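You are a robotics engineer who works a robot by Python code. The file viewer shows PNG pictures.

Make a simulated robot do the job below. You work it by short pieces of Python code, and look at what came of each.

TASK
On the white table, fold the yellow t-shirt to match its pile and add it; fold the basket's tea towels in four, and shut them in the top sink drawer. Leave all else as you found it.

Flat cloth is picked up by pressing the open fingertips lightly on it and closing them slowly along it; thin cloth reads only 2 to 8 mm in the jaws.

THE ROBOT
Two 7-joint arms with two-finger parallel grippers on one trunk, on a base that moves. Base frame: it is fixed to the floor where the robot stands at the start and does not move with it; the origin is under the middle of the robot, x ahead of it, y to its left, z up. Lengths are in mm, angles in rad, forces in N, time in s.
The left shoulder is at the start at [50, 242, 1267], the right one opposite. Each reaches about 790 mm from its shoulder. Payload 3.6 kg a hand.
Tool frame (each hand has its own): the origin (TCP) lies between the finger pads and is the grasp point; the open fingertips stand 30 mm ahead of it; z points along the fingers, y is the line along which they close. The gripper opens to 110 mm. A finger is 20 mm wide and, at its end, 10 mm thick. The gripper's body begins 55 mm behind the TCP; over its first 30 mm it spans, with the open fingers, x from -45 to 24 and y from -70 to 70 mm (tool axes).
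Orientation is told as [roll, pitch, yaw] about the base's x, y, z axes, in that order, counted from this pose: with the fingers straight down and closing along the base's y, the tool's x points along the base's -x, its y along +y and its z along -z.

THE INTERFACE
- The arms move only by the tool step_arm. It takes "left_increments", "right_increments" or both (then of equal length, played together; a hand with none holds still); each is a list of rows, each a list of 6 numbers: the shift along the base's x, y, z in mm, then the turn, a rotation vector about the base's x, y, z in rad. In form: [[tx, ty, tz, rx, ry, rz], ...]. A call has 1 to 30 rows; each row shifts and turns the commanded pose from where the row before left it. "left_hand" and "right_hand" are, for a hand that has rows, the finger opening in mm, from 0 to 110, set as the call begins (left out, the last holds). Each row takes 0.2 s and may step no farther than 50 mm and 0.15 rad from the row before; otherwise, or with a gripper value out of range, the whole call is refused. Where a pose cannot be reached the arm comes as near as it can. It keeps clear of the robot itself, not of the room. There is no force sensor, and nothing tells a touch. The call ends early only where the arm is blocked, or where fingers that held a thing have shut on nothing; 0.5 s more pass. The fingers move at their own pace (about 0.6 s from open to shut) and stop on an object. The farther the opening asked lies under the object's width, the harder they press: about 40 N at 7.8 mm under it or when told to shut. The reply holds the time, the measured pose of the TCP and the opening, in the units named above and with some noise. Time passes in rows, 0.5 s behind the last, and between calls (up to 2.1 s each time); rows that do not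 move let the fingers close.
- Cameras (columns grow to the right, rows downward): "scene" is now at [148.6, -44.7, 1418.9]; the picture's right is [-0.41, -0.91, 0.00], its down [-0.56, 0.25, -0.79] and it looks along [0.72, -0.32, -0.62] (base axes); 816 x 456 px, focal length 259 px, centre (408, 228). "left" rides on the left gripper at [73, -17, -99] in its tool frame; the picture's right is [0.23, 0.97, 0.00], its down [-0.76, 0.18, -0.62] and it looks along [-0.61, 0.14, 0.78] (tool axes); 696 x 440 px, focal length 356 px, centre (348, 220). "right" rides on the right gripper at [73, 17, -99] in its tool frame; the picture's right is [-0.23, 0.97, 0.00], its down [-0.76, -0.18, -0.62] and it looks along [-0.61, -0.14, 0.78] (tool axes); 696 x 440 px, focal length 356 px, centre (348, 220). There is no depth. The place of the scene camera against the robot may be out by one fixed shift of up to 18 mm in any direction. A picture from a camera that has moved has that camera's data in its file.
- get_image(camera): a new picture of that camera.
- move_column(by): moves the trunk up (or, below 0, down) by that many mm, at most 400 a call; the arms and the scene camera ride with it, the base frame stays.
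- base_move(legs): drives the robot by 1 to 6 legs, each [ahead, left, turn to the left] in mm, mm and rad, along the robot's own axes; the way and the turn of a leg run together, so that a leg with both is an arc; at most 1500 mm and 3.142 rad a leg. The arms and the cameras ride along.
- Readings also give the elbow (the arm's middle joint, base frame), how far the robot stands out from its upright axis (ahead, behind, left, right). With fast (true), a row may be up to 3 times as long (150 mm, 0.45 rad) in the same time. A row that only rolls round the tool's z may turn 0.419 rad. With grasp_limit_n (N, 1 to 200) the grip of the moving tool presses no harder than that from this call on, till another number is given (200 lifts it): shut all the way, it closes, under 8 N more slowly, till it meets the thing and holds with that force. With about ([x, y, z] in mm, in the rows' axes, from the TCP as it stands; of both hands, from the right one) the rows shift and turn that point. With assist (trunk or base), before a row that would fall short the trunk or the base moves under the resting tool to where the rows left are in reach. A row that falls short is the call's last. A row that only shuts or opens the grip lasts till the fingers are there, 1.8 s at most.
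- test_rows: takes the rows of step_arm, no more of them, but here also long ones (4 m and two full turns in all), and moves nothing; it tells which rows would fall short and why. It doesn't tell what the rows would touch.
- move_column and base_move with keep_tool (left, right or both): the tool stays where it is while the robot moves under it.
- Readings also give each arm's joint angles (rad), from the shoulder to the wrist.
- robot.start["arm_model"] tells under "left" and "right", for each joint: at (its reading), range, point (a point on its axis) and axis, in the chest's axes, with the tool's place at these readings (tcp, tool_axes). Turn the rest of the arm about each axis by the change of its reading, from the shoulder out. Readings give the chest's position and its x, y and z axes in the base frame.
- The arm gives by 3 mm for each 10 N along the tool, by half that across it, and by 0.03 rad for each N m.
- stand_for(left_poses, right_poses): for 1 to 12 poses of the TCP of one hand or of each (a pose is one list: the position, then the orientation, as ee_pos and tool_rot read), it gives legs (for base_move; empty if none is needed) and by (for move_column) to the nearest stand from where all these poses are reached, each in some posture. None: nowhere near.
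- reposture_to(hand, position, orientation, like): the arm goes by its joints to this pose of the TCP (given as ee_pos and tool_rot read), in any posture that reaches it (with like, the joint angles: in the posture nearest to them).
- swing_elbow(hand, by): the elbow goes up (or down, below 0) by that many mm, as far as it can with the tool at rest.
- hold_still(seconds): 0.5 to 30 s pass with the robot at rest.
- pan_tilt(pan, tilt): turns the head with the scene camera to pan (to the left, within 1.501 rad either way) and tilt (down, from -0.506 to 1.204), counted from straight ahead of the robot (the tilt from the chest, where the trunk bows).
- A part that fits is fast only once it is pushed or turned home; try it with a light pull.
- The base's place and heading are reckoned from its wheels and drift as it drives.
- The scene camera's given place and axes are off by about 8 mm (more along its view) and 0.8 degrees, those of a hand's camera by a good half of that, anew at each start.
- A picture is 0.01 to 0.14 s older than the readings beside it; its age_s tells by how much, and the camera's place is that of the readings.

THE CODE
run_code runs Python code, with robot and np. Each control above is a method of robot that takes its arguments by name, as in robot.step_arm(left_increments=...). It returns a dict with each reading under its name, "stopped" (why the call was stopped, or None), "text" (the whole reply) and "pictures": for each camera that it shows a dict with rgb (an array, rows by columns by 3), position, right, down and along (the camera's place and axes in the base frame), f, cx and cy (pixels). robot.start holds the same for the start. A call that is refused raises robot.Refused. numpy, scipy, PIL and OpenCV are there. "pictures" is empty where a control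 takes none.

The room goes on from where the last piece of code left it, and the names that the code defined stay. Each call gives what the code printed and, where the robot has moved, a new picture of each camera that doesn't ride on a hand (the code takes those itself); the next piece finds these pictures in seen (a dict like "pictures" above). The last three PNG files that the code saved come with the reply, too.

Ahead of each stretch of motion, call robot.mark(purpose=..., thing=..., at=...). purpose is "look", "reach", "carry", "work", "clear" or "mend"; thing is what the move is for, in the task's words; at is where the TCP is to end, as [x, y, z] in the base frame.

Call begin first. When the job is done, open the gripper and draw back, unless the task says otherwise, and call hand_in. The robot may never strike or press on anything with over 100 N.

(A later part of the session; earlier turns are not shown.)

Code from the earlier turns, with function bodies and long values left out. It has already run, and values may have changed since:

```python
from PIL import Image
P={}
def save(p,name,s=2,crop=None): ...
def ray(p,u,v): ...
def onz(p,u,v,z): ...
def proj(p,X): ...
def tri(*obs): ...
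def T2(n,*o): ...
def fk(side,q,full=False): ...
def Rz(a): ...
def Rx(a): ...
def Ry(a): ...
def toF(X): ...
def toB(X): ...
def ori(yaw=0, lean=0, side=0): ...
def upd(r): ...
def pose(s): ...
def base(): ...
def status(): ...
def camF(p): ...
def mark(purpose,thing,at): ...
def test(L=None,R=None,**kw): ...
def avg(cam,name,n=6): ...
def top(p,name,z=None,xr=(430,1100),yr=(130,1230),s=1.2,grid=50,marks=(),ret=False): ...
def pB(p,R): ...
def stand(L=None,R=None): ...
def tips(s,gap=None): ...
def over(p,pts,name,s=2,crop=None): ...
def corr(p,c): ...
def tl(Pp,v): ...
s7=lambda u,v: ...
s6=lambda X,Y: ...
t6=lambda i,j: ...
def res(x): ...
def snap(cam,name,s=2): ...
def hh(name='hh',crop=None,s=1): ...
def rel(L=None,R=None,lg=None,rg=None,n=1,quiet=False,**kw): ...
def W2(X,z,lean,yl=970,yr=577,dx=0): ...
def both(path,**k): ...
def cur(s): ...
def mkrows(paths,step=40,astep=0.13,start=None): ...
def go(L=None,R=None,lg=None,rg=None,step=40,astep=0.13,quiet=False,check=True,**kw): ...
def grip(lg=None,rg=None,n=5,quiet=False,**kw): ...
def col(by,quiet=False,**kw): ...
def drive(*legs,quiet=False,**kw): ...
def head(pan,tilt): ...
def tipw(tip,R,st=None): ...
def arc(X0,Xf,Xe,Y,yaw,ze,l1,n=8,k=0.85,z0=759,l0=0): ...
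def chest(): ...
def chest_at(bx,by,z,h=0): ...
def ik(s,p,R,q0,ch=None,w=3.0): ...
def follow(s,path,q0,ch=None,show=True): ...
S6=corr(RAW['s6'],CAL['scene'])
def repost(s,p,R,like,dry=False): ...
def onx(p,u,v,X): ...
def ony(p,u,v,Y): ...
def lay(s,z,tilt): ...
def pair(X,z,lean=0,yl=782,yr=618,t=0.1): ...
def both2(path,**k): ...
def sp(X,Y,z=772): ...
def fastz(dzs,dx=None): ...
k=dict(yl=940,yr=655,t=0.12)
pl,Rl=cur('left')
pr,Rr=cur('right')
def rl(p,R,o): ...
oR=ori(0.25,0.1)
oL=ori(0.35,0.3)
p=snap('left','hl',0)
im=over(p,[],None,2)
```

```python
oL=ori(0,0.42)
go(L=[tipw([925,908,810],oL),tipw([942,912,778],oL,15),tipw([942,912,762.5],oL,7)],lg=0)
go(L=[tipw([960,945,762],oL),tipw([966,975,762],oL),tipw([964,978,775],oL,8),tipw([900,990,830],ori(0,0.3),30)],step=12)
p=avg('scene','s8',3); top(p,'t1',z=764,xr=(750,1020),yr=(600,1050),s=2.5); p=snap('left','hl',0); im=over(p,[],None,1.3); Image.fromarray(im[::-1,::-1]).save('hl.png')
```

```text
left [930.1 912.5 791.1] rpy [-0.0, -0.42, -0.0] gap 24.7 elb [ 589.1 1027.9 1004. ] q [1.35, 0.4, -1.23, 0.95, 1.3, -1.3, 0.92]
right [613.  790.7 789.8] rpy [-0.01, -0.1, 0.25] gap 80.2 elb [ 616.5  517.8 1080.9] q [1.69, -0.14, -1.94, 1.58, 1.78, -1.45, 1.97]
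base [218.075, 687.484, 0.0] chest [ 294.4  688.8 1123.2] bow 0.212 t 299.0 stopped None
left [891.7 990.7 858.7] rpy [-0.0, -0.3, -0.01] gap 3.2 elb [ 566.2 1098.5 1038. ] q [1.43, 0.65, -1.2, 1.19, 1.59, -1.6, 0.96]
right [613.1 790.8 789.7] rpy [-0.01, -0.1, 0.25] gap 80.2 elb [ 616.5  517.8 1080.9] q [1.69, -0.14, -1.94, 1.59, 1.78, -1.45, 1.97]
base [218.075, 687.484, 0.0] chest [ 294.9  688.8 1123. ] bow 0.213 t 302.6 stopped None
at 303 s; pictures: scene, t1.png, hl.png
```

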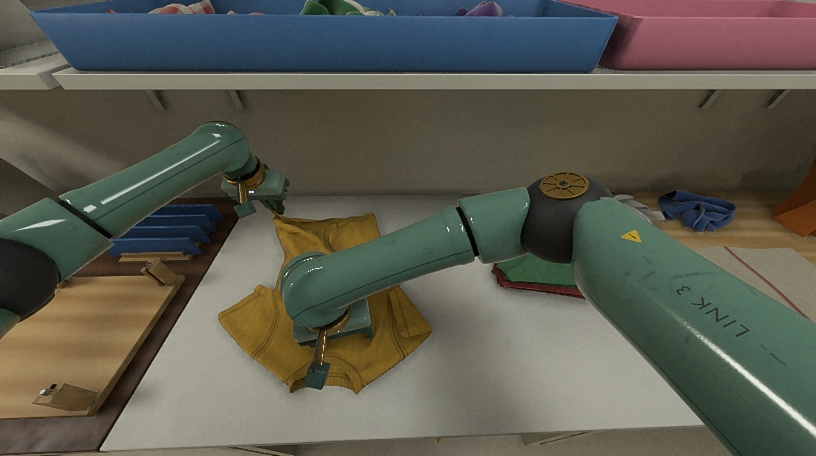

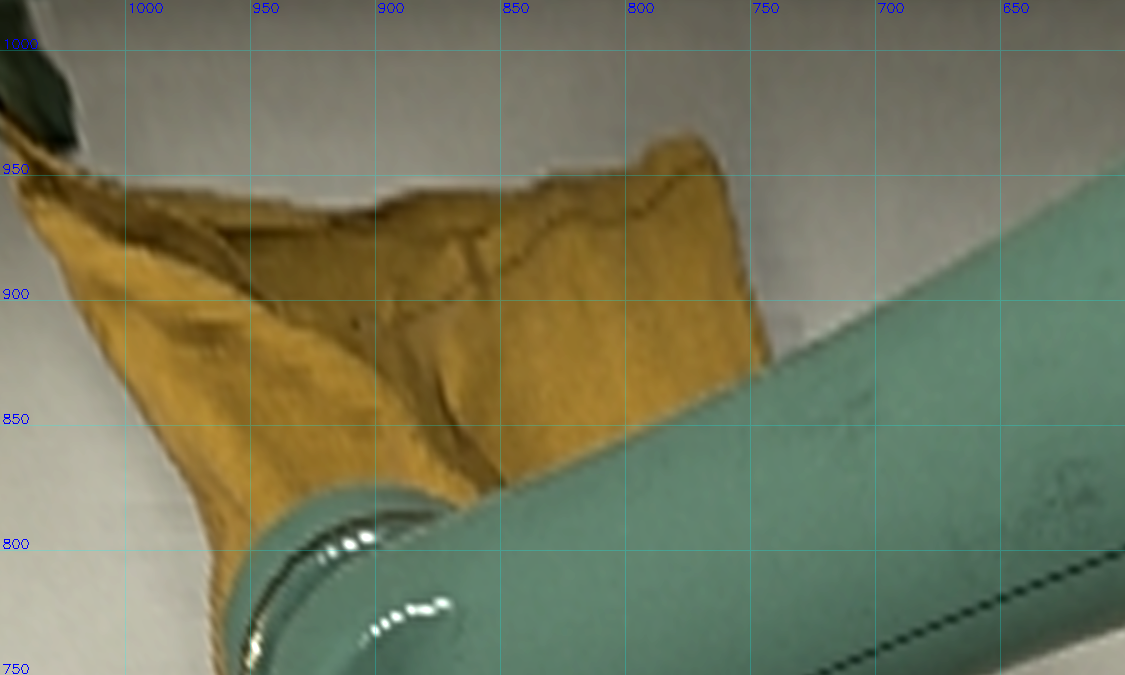

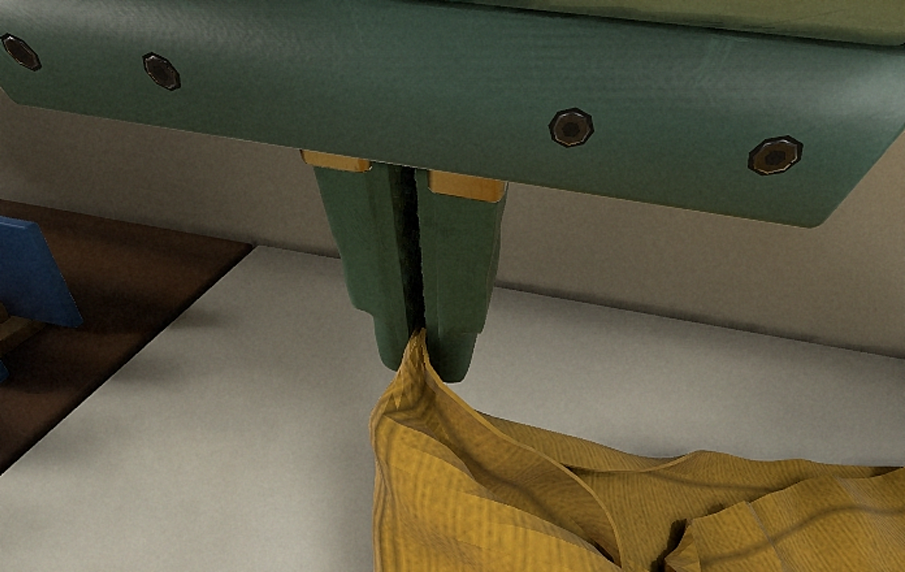

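```python
pr,Rr=cur('right')
go(L=[tipw([925,975,800],ori(0,0.38)),tipw([948,965,772],ori(0,0.42))],R=[(pr+[0,0,45],Rr),([740,640,860],ori(0.25,0.4))],rg=30,step=25,quiet=True)
drive([0,110,0],keep_tool='left')
p=avg('scene','s8',4); top(p,'t1',z=764,xr=(470,1020),yr=(550,1100),s=1.9)
```

```text
left [937.4 966.8 799.6] rpy [0.0, -0.42, -0.01] gap 3.2 elb [ 603.5 1098.  1011.1] q [1.4, 0.26, -1.26, 0.87, 1.29, -1.33, 1.0]
right [739.6 751.7 860.4] rpy [-0.1, -0.39, 0.26] gap 29.9 elb [ 617.   484.6 1135.9] q [1.87, 0.33, -1.94, 1.85, 1.55, -1.45, 1.83]
base [219.678, 805.654, 0.002] chest [ 295.   801.2 1123. ] bow 0.213 t 308.5 stopped None
at 308 s; pictures: scene, t1.png
```

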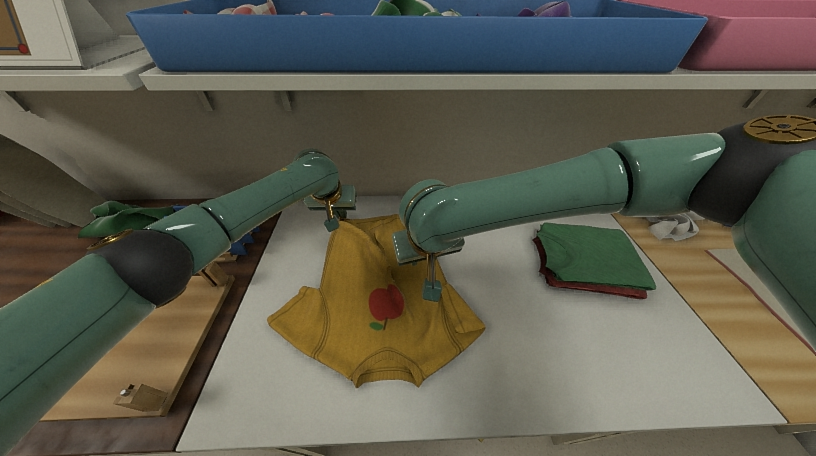

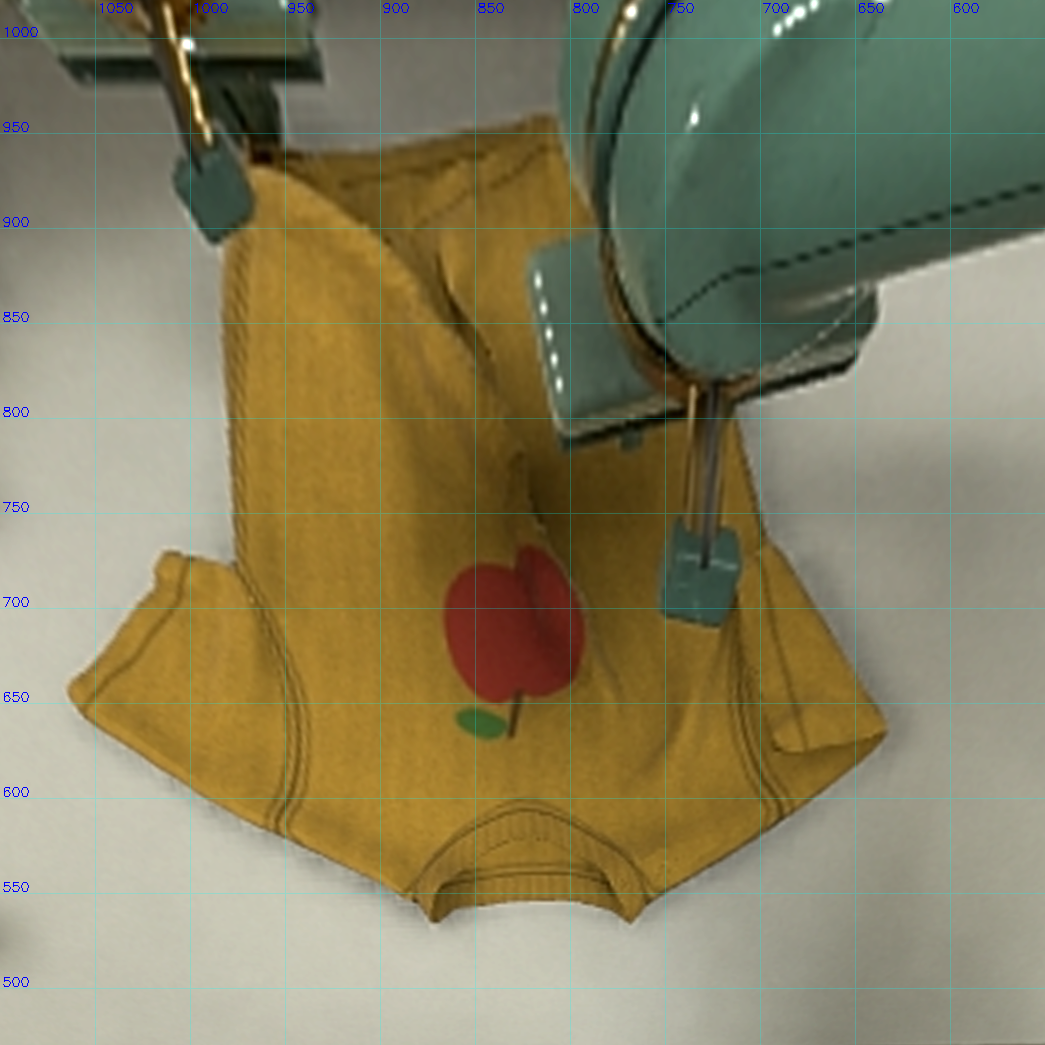

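```python
oR=ori(np.pi/2,0.55,0.1)
go(R=[([830,770,850],ori(1.0,0.5,0.1)),tipw([930,812,805],oR)],rg=0,grasp_limit_n=200,step=30)
p=snap('right','hr',0); over(p,[],'hr',1.3); top(p,'t1',z=764,xr=(860,1020),yr=(740,960),s=3.5,grid=20,marks=tips('right'))
```

```text
left [937.4 967.  799.6] rpy [0.0, -0.42, -0.01] gap 3.2 elb [ 602.6 1096.9 1012. ] q [1.4, 0.26, -1.26, 0.86, 1.29, -1.33, 1.0]
right [914.8 809.1 831.2] rpy [-0.55, -0.08, 1.62] gap 0.0 elb [ 621.4  591.8 1073.9] q [1.66, -0.02, -1.86, 0.88, 1.48, -1.04, -0.2]
base [219.589, 805.544, 0.002] chest [ 294.4  801.5 1123.5] bow 0.212 t 311.2 stopped None
at 311 s; pictures: scene, hr.png, t1.png
```

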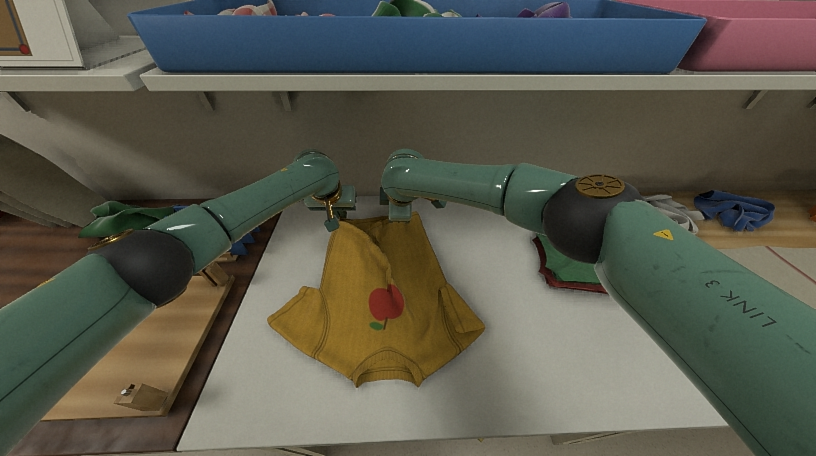

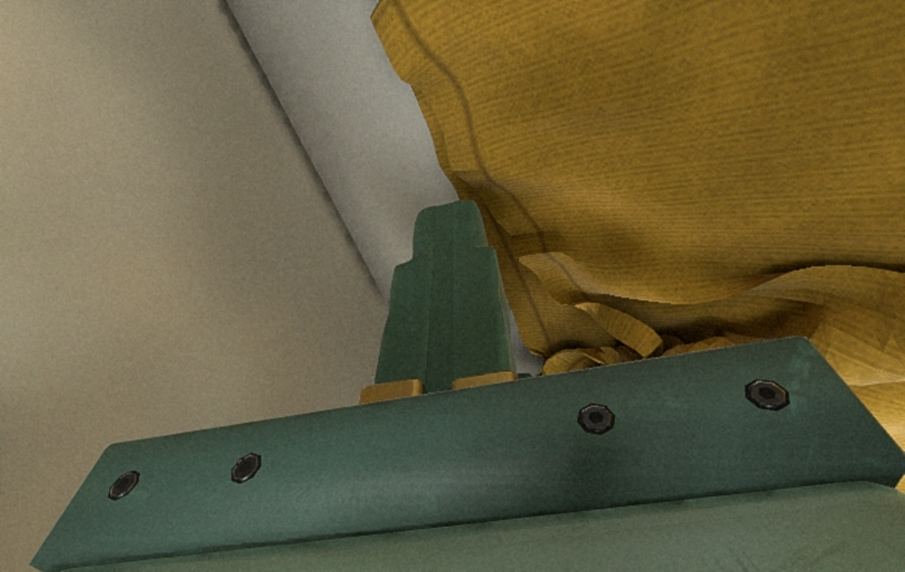

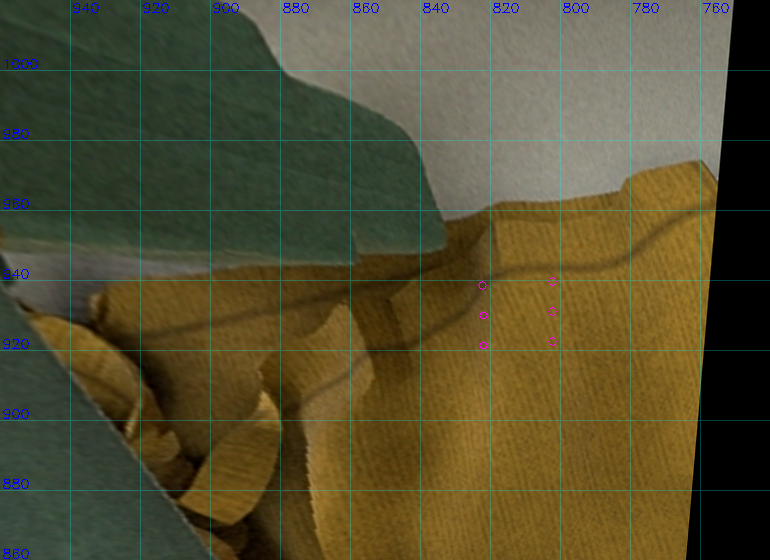

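```python
go(R=[tipw([958,772,780],oR),tipw([958,772,759],oR,7)])
pl,Rl=cur('left')
go(L=[(pl+[3,3,0],Rl),(pl+[6,8,-3],Rl)],R=[tipw([962,725,759],oR),tipw([955,672,759],oR)],step=14)
p=avg('scene','s8',4); top(p,'t1',z=764,xr=(470,1020),yr=(550,1100),s=1.9)
```

```text
left [936.4 967.5 800.1] rpy [0.0, -0.42, -0.01] gap 3.2 elb [ 602.6 1096.9 1012. ] q [1.4, 0.26, -1.26, 0.86, 1.29, -1.33, 0.99]
right [942.1 769.1 789.7] rpy [-0.56, -0.08, 1.62] gap 0.0 elb [ 613.7  599.1 1041. ] q [1.55, -0.04, -1.81, 0.63, 1.48, -0.91, -0.46]
base [219.589, 805.544, 0.002] chest [ 293.4  801.7 1123.5] bow 0.211 t 312.6 stopped None
left [943.2 973.4 797.2] rpy [-0.01, -0.42, -0.0] gap 3.4 elb [ 604.1 1094.  1011. ] q [1.4, 0.25, -1.25, 0.81, 1.29, -1.3, 0.94]
right [939.4 672.3 788.9] rpy [-0.56, -0.09, 1.63] gap 0.0 elb [ 614.3  502.4 1053. ] q [1.59, 0.27, -1.84, 0.95, 1.44, -0.85, -0.46]
base [219.689, 805.555, 0.002] chest [ 294.1  801.7 1122.4] bow 0.213 t 314.6 stopped None
at 315 s; pictures: scene, t1.png
```

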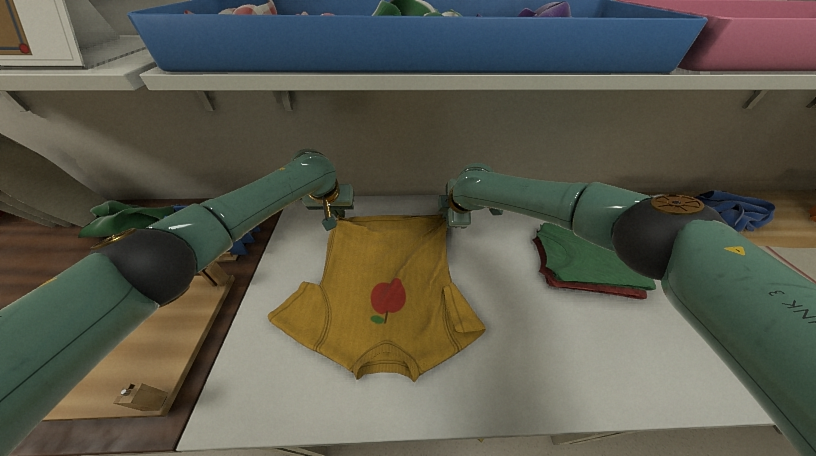

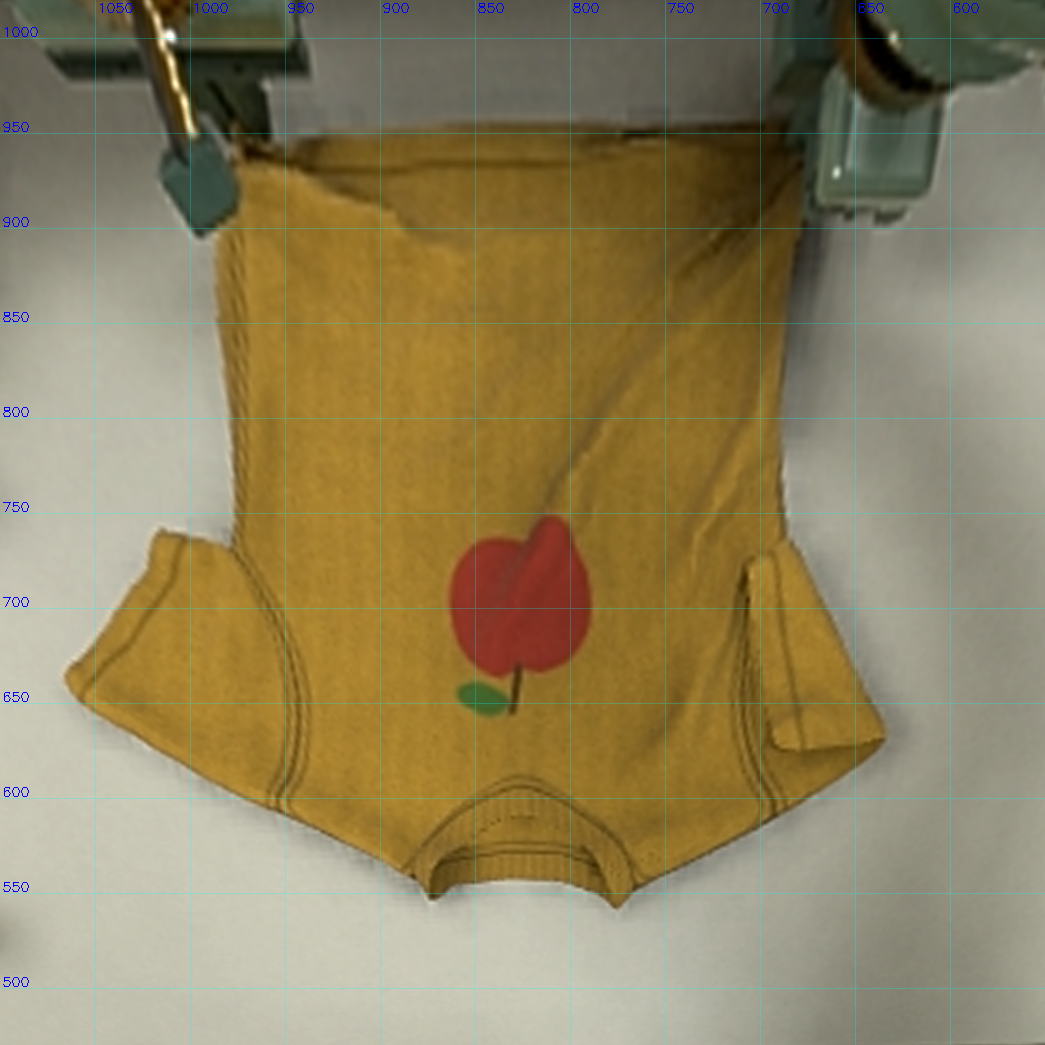

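```python
pl,Rl=cur('left'); pr,Rr=cur('right')
go(L=[(pl+[0,0,1],Rl),(pl+[0,0,2],Rl),(pl+[2,2,4],Rl),(pl+[10,8,30],Rl),([860,1060,870],ori(0,0.3))],R=[(pr+[0,0,3],Rr),(pr+[0,0,8],Rr),(pr+[0,0,20],Rr),(pr+[-5,-5,45],Rr),([700,570,880],ori(0.6,0.2))],lg=46,rg=46)
p=avg('scene','s8',4); top(p,'t1',z=764,xr=(470,1020),yr=(550,1100),s=1.9)
print(onz(p,178,451,758),onz(p,788,423,758),onz(p,306,196,758))
print(onz(S6,218,438,758),onz(S6,709,417,758),onz(S6,300,225,758))
hh(s=1.2)
```

```text
left [ 860.1 1060.4  870.5] rpy [-0.0, -0.3, 0.0] gap 45.7 elb [ 561.  1217.  1034.9] q [1.41, 0.68, -1.19, 1.42, 1.6, -1.71, 1.2]
right [699.4 570.2 880.8] rpy [-0.11, -0.17, 0.61] gap 46.4 elb [ 523.3  329.7 1154. ] q [2.01, 0.91, -2.02, 2.09, 1.76, -1.4, 1.02]
base [219.589, 805.544, 0.002] chest [ 294.7  801.6 1122.5] bow 0.213 t 317.9 stopped None
[ 457.8 1125.1  758. ] [480.8 186.5 758. ] [1047.9 1091.5  758. ]
[ 458.4 1126.6  758. ] [479.6 186.1 758. ] [1040.8 1144.8  758. ]
at 318 s; pictures: scene, t1.png, hh.png
```

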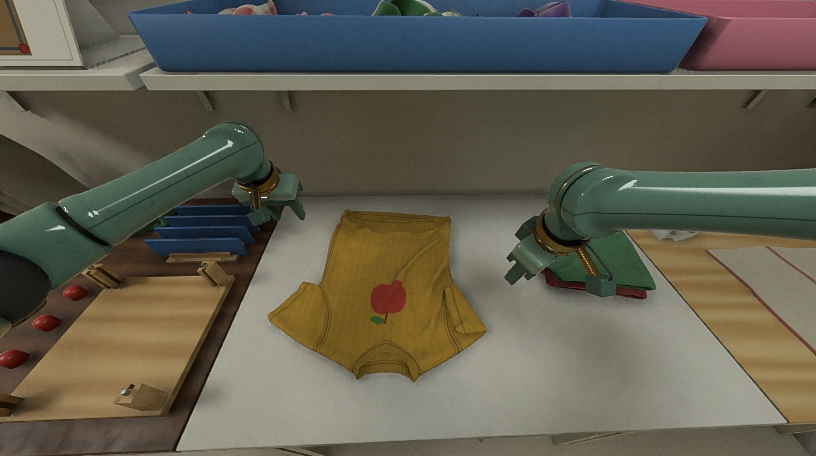

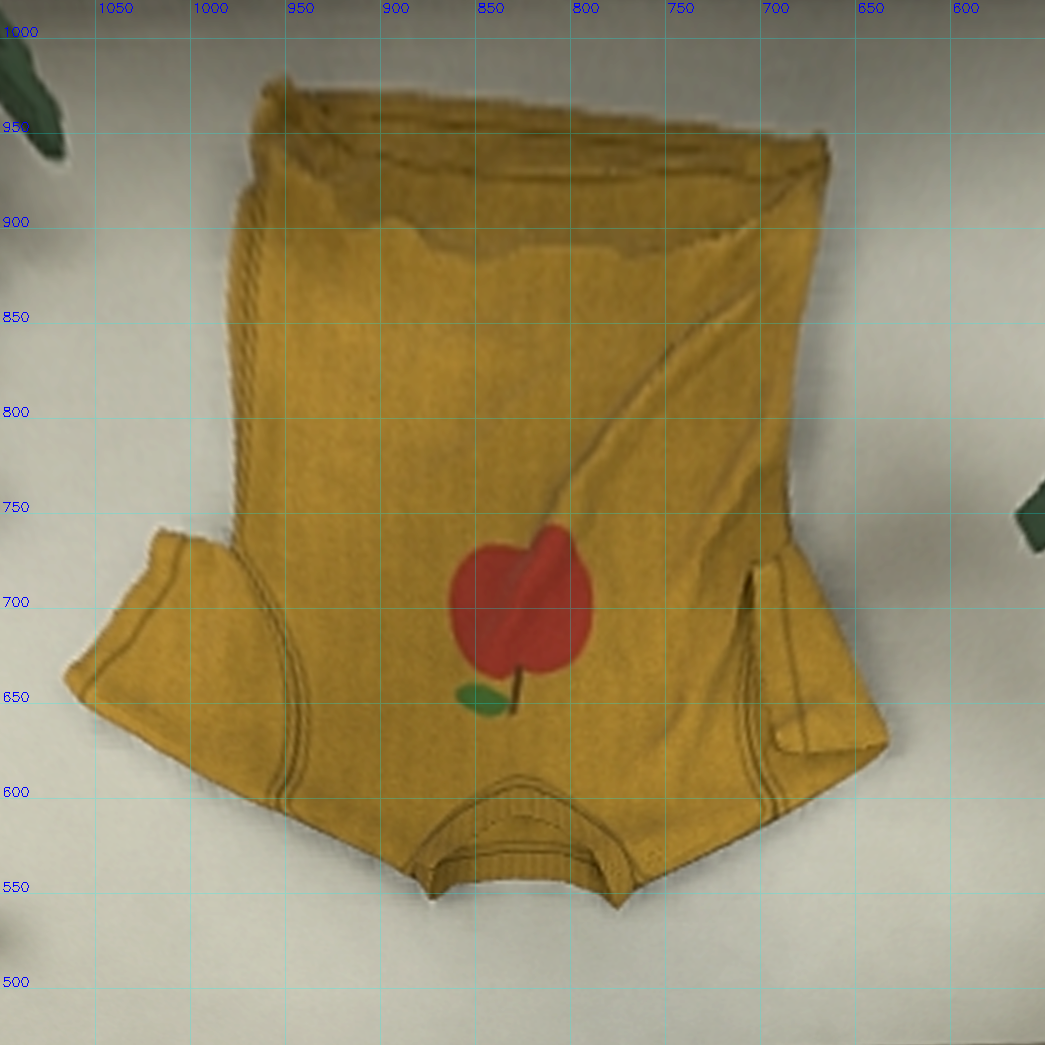

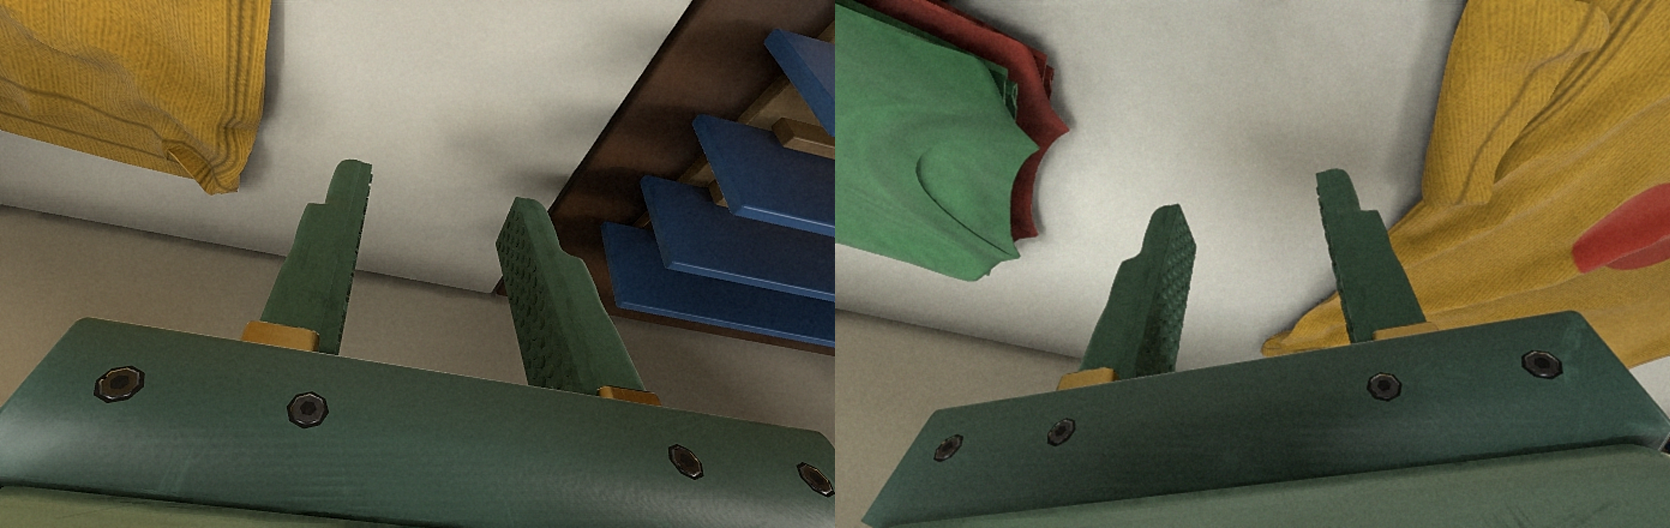

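```python
oR=ori(0,0.03); oL=ori(-np.pi,0.12)
mark('reach','yellow t-shirt',[603,911,790])
go(L=[([850,1040,865],ori(-1.0,0.25)),([840,1000,860],ori(-2.1,0.2)),tipw([850,930,825],oL)],R=[([640,760,865],ori(0.2,0.1)),tipw([603,900,815],oR),tipw([603,911,790],oR)],quiet=True)
go(R=[tipw([603,911,772],oR),tipw([603,911,755],oR,8)],quiet=True)
grip(None,0,n=4,grasp_limit_n=35)
go(R=[tipw([598,911,764],oR),tipw([545,911,766],oR)],step=20,quiet=True)
p=avg('scene','s8',2); hh(s=1.3); top(P['hl'],'t1',z=764,xr=(800,960),yr=(820,1000),s=4,grid=20,marks=tips('left'))
```

```text
left [846.7 930.8 854.6] rpy [0.0, 0.12, -3.14] gap 45.7 elb [ 603.5 1118.  1024.1] q [1.43, 0.33, -1.2, 1.21, 1.72, -1.94, -1.72]
right [601.5 910.4 789. ] rpy [0.0, -0.03, -0.0] gap 3.4 elb [ 612.8  652.2 1108.1] q [1.79, -0.22, -2.04, 1.54, 1.93, -1.31, 2.13]
base [219.589, 805.544, 0.002] chest [ 294.3  801.6 1122.2] bow 0.213 t 326.9 stopped None
at 328 s; pictures: scene, hh.png, t1.png
```

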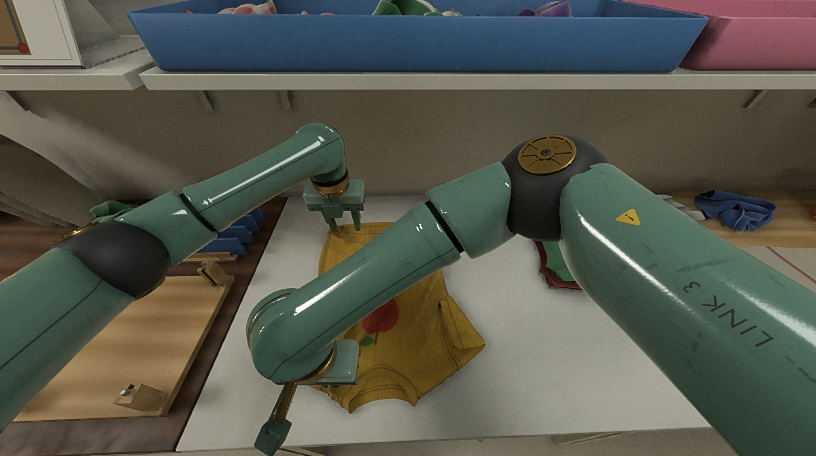

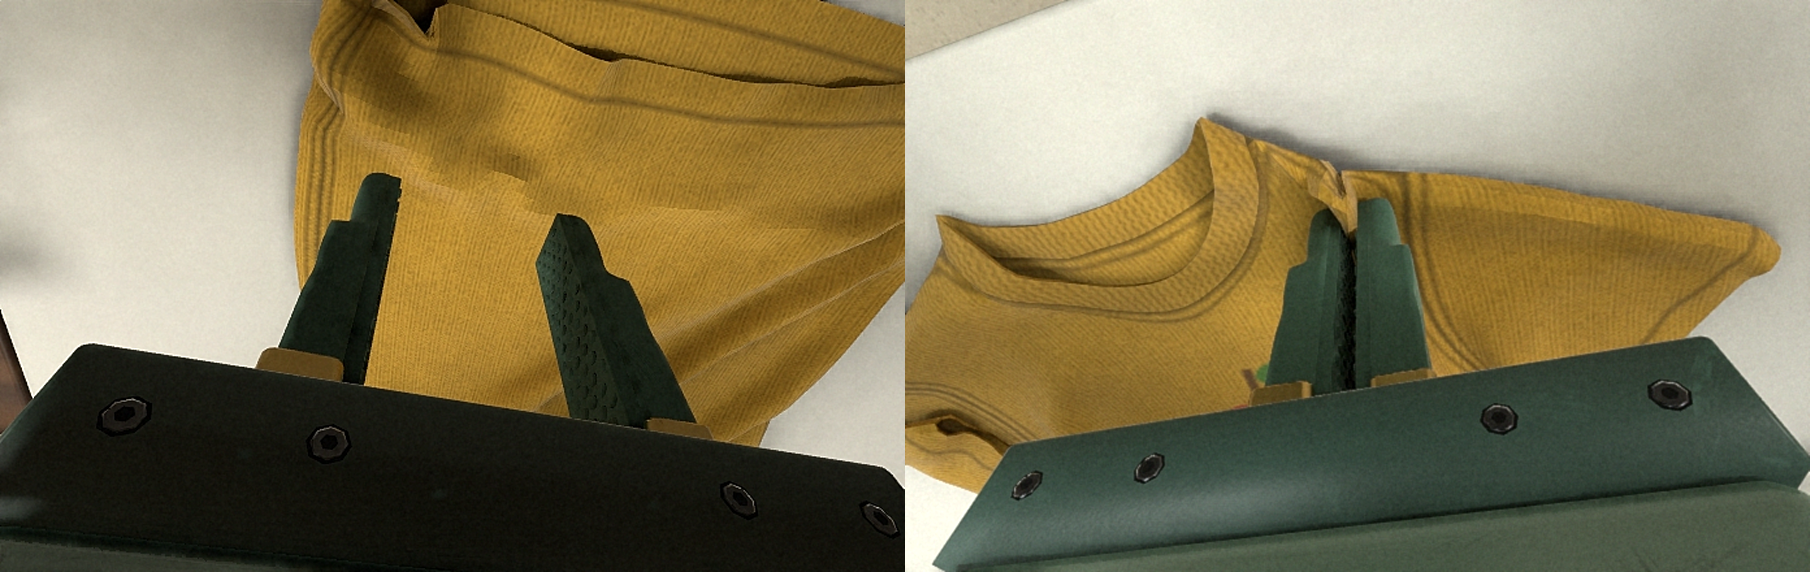

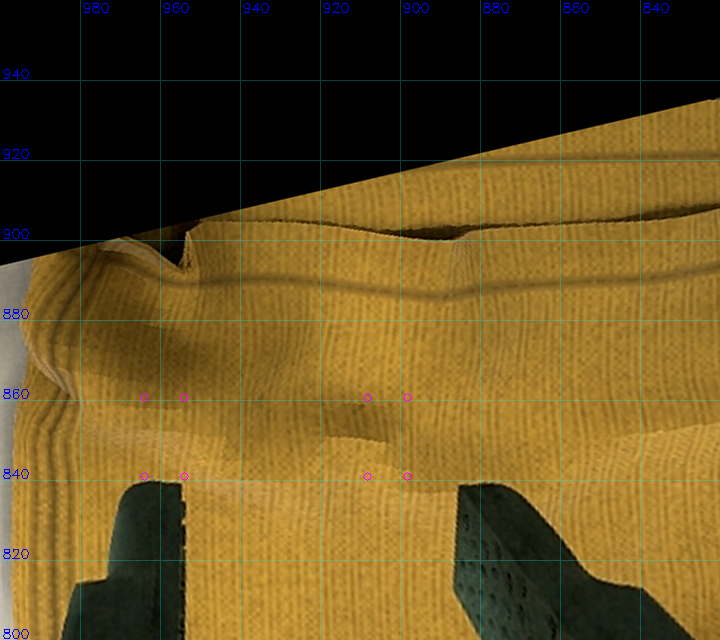

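```python
oL=ori(-np.pi,0.22)
go(L=[tipw([886,912,790],oL),tipw([887,912,770],oL,10),tipw([887,912,759.5],oL,6),tipw([917,912,759.5],oL,8),tipw([917,912,757.5],oL)])
a=over(snap('left','hl',0),[],None,1.2)
grip(0,None,n=4,grasp_limit_n=35)
b=over(snap('left','hl',0),[],None,1.2); Image.fromarray(np.hstack([a,b])).save('hl.png')
```

```text
left [910.1 912.4 791.3] rpy [-0.0, 0.22, 3.14] gap 45.7 elb [ 610.4 1035.5 1016. ] q [1.42, 0.06, -1.18, 0.64, 1.4, -1.54, -2.14]
right [543.  909.7 796.2] rpy [0.0, -0.03, -0.0] gap 3.4 elb [ 608.6  664.7 1124. ] q [1.85, -0.26, -2.05, 1.72, 1.88, -1.28, 2.34]
base [219.589, 805.544, 0.002] chest [ 293.8  801.5 1122.6] bow 0.212 t 331.0 stopped None
left [911.7 911.8 791.5] rpy [-0.0, 0.22, 3.14] gap 3.6 elb [ 610.5 1033.3 1017.1] q [1.42, 0.06, -1.18, 0.63, 1.4, -1.54, -2.15]
right [543.  909.8 796.3] rpy [0.0, -0.03, -0.0] gap 3.4 elb [ 608.6  664.7 1124. ] q [1.85, -0.26, -2.05, 1.72, 1.88, -1.28, 2.34]
base [219.589, 805.544, 0.002] chest [ 293.8  801.5 1122.6] bow 0.212 t 333.3 stopped None
at 333 s; pictures: scene, hl.png
```

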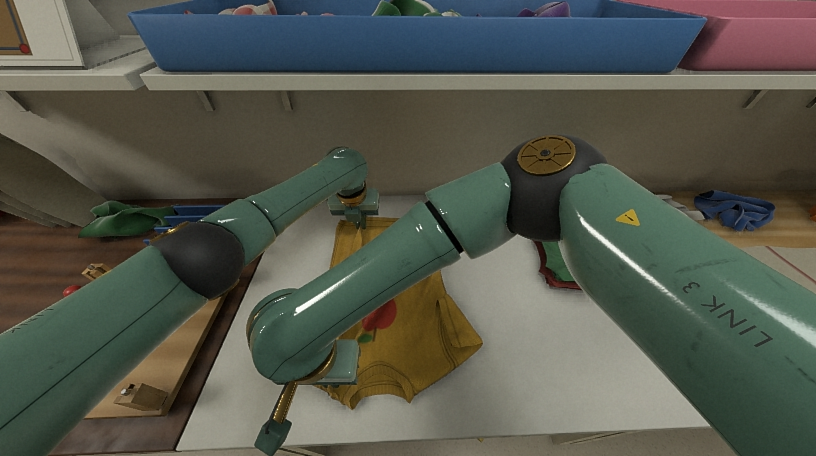

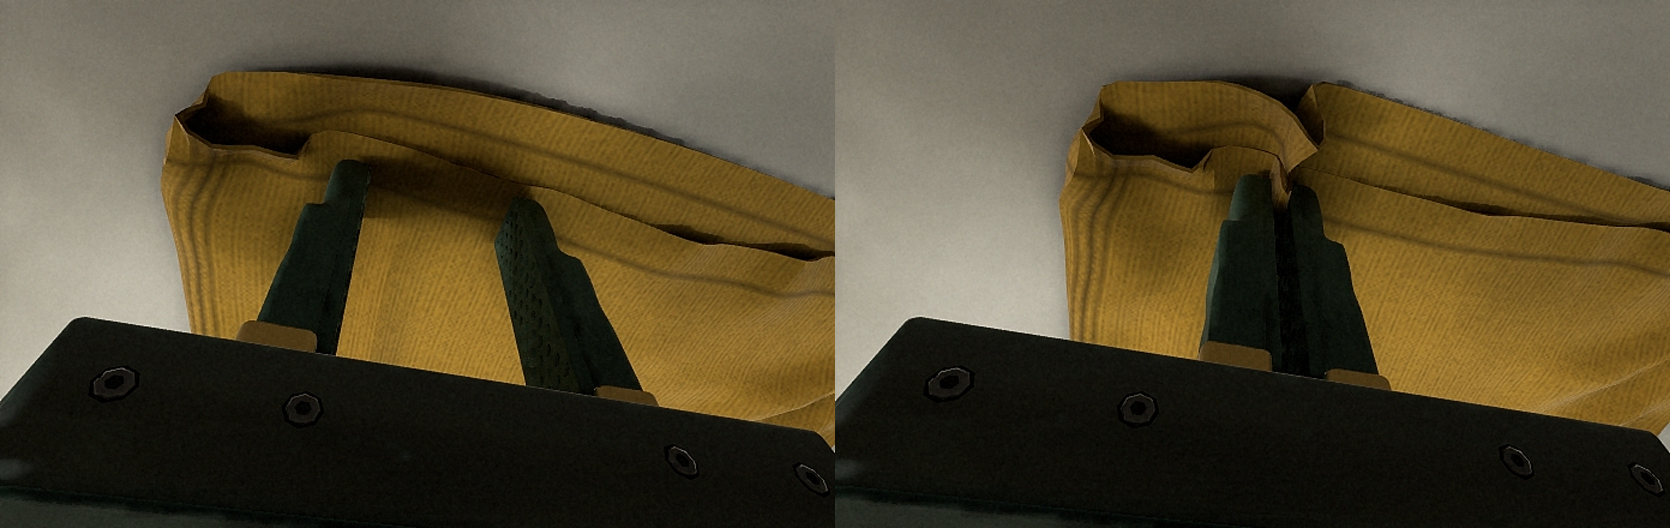

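```python
def pr2(C,phi,z,d,RL,RR):
    u=np.array([np.cos(phi),np.sin(phi),0]); C=np.array([C[0],C[1],z],float)
    return tipw(C+u*d/2,Rz(phi)@RL),tipw(C-u*d/2,Rz(phi)@RR)
def split(w): return dict(L=[a for a,b in w],R=[b for a,b in w])
w=[pr2((730,911),0,790,370,ori(-np.pi,.22),ori(0,.03)),pr2((700,890),0.35,835,368,ori(-np.pi,.2),ori(0,.03)),pr2((650,860),0.8,875,368,ori(-np.pi,.15),ori(0,.03)),pr2((610,830),1.2,895,368,ori(-np.pi,.1),ori(0,.03)),pr2((585,815),np.pi/2,900,368,ori(-np.pi,.05),ori(0,.03))]
mark('work','yellow t-shirt',[830,1000,795])
go(**split(w),step=28,quiet=True)
col(225); head(0,0.95)
p=avg('scene','s8',2); save(p,'c1',3,(220,170,600,420)); hh(s=1.2)
```

```text
Traceback (most recent call last):
  File "code80", line 7, in <module>
    go(**split(w),step=28,quiet=True)
    ~~^^^^^^^^^^^^^^^^^^^^^^^^^^^^^^^
  File "code22", line 24, in go
    if 'every row is in reach' not in t: raise RuntimeError(t)
                                         ^^^^^^^^^^^^^^^^^^^^^
RuntimeError: right hand would fall short: row 2, 3, 4, 5 (row 2: the arm would meet the robot's body; short by 34.0 mm and 0.122 rad; another posture of the arm reaches the last pose; with assist the robot looks for a place from which the rows are in reach)
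at 333 s; pictures: scene
```

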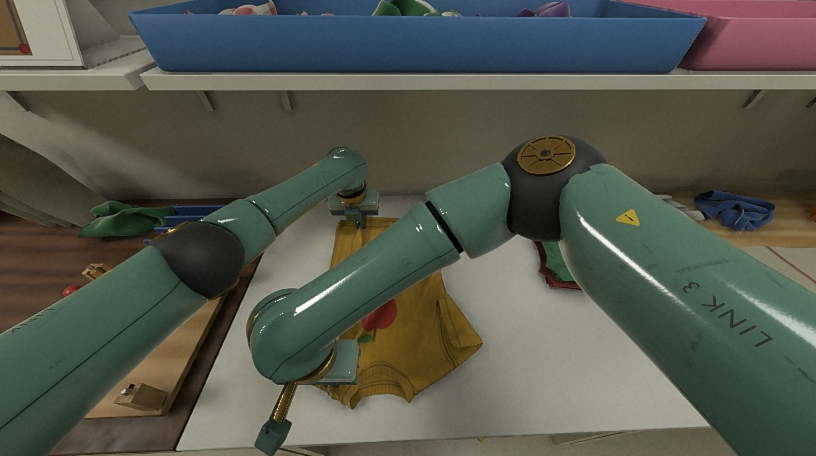

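```python
w=[pr2((733,911),0,785,370,ori(-np.pi,.22),ori(0,.03)),pr2((725,885),0.35,815,368,ori(-np.pi,.2),ori(0,.0)),pr2((690,850),0.8,850,368,ori(-np.pi,.15),ori(0,.0)),pr2((650,825),1.2,880,368,ori(-np.pi,.1),ori(0,.0)),pr2((600,815),np.pi/2,890,368,ori(-np.pi,.05),ori(0,.0))]
go(**split(w),step=28,quiet=True)
col(235); head(0,0.95)
p=avg('scene','s8',2); save(p,'c1',3,(220,170,600,420)); hh(s=1.2)
```

```text
left [ 601.9  998.6 1153. ] rpy [-0.0, 0.05, -1.57] gap 3.6 elb [ 485.1 1253.  1369.1] q [1.67, 0.83, -1.7, 2.08, 2.14, -1.85, 0.27]
right [ 599.2  629.7 1153.9] rpy [-0.0, -0.0, 1.57] gap 3.2 elb [ 493.4  365.6 1399.1] q [1.8, 0.76, -1.85, 2.08, 2.11, -1.64, 0.22]
base [219.689, 805.555, 0.002] chest [ 232.6  801.7 1359.8] bow 0.038 t 341.3 stopped None
[-471.0, 292.0]
at 343 s; pictures: scene, c1.png, hh.png
```

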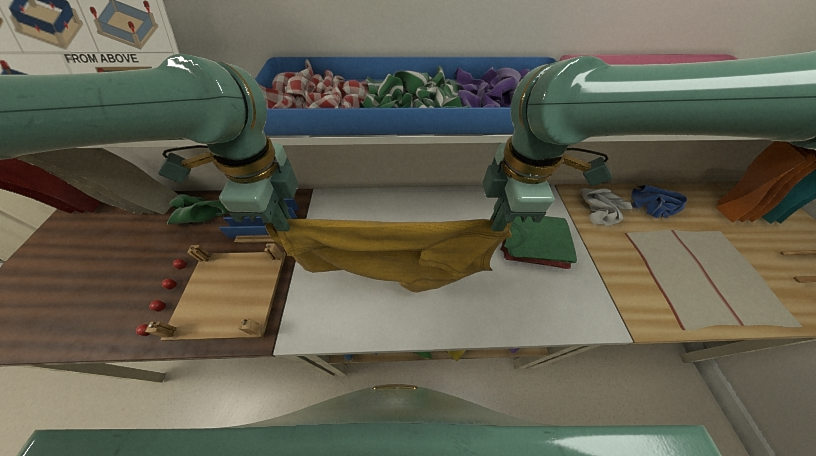

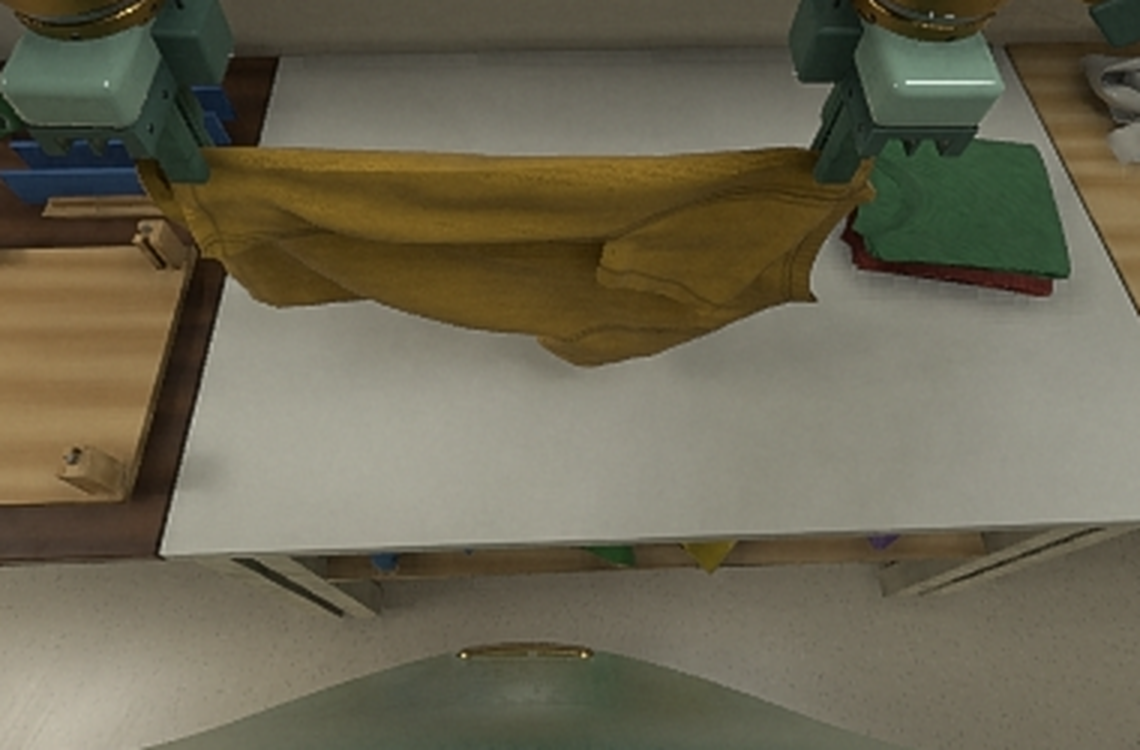

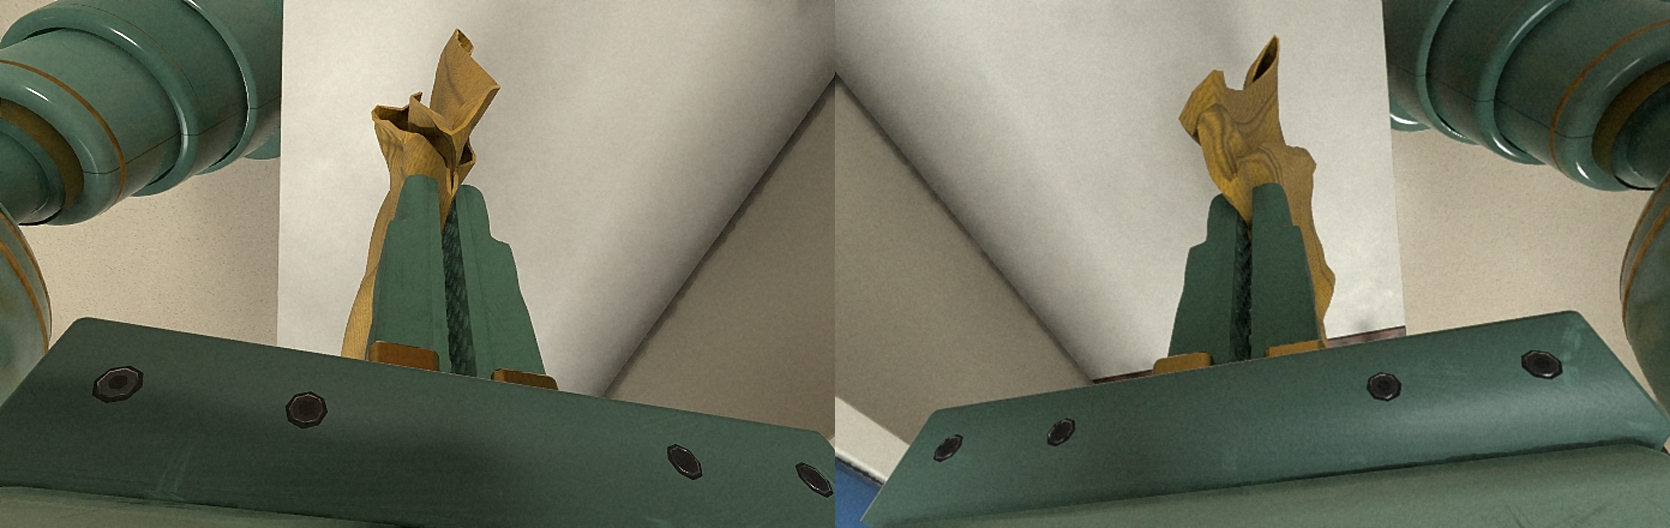

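```python
def ps(X,z,lean=0,yl=1003,yr=628): return tipw([X,yl,z],Ry(-lean)@Rz(np.pi/2)@ori(-np.pi,.03)),tipw([X,yr,z],ori(np.pi/2,lean))
go(**split([ps(482,1106,-0.03),ps(503,1080),ps(563,1022,0.05),ps(715,875,0.1)]),step=22,quiet=True)
col(-240,keep_tool='both',quiet=True); head(0,0.8)
go(**split([ps(775,818,0.05),ps(815,779,-0.05),ps(825,767,-0.15)]),step=16)
p=avg('scene','s8',3); top(p,'t1',z=764,xr=(430,950),yr=(520,1130),s=1.8); hh(s=1.2)
```

```text
left [ 829.6 1001.6  796.7] rpy [-0.15, 0.03, -1.57] gap 3.6 elb [ 607.3 1129.4 1044. ] q [1.54, 0.38, -1.55, 0.96, 2.06, -1.84, -0.4]
right [830.  628.3 797. ] rpy [0.14, -0.0, 1.57] gap 3.2 elb [ 613.6  488.3 1058.2] q [1.61, 0.32, -1.7, 0.93, 2.15, -1.72, -0.44]
base [219.689, 805.555, 0.002] chest [ 295.6  801.5 1120.4] bow 0.216 t 356.5 stopped None
at 356 s; pictures: scene, t1.png, hh.png
```

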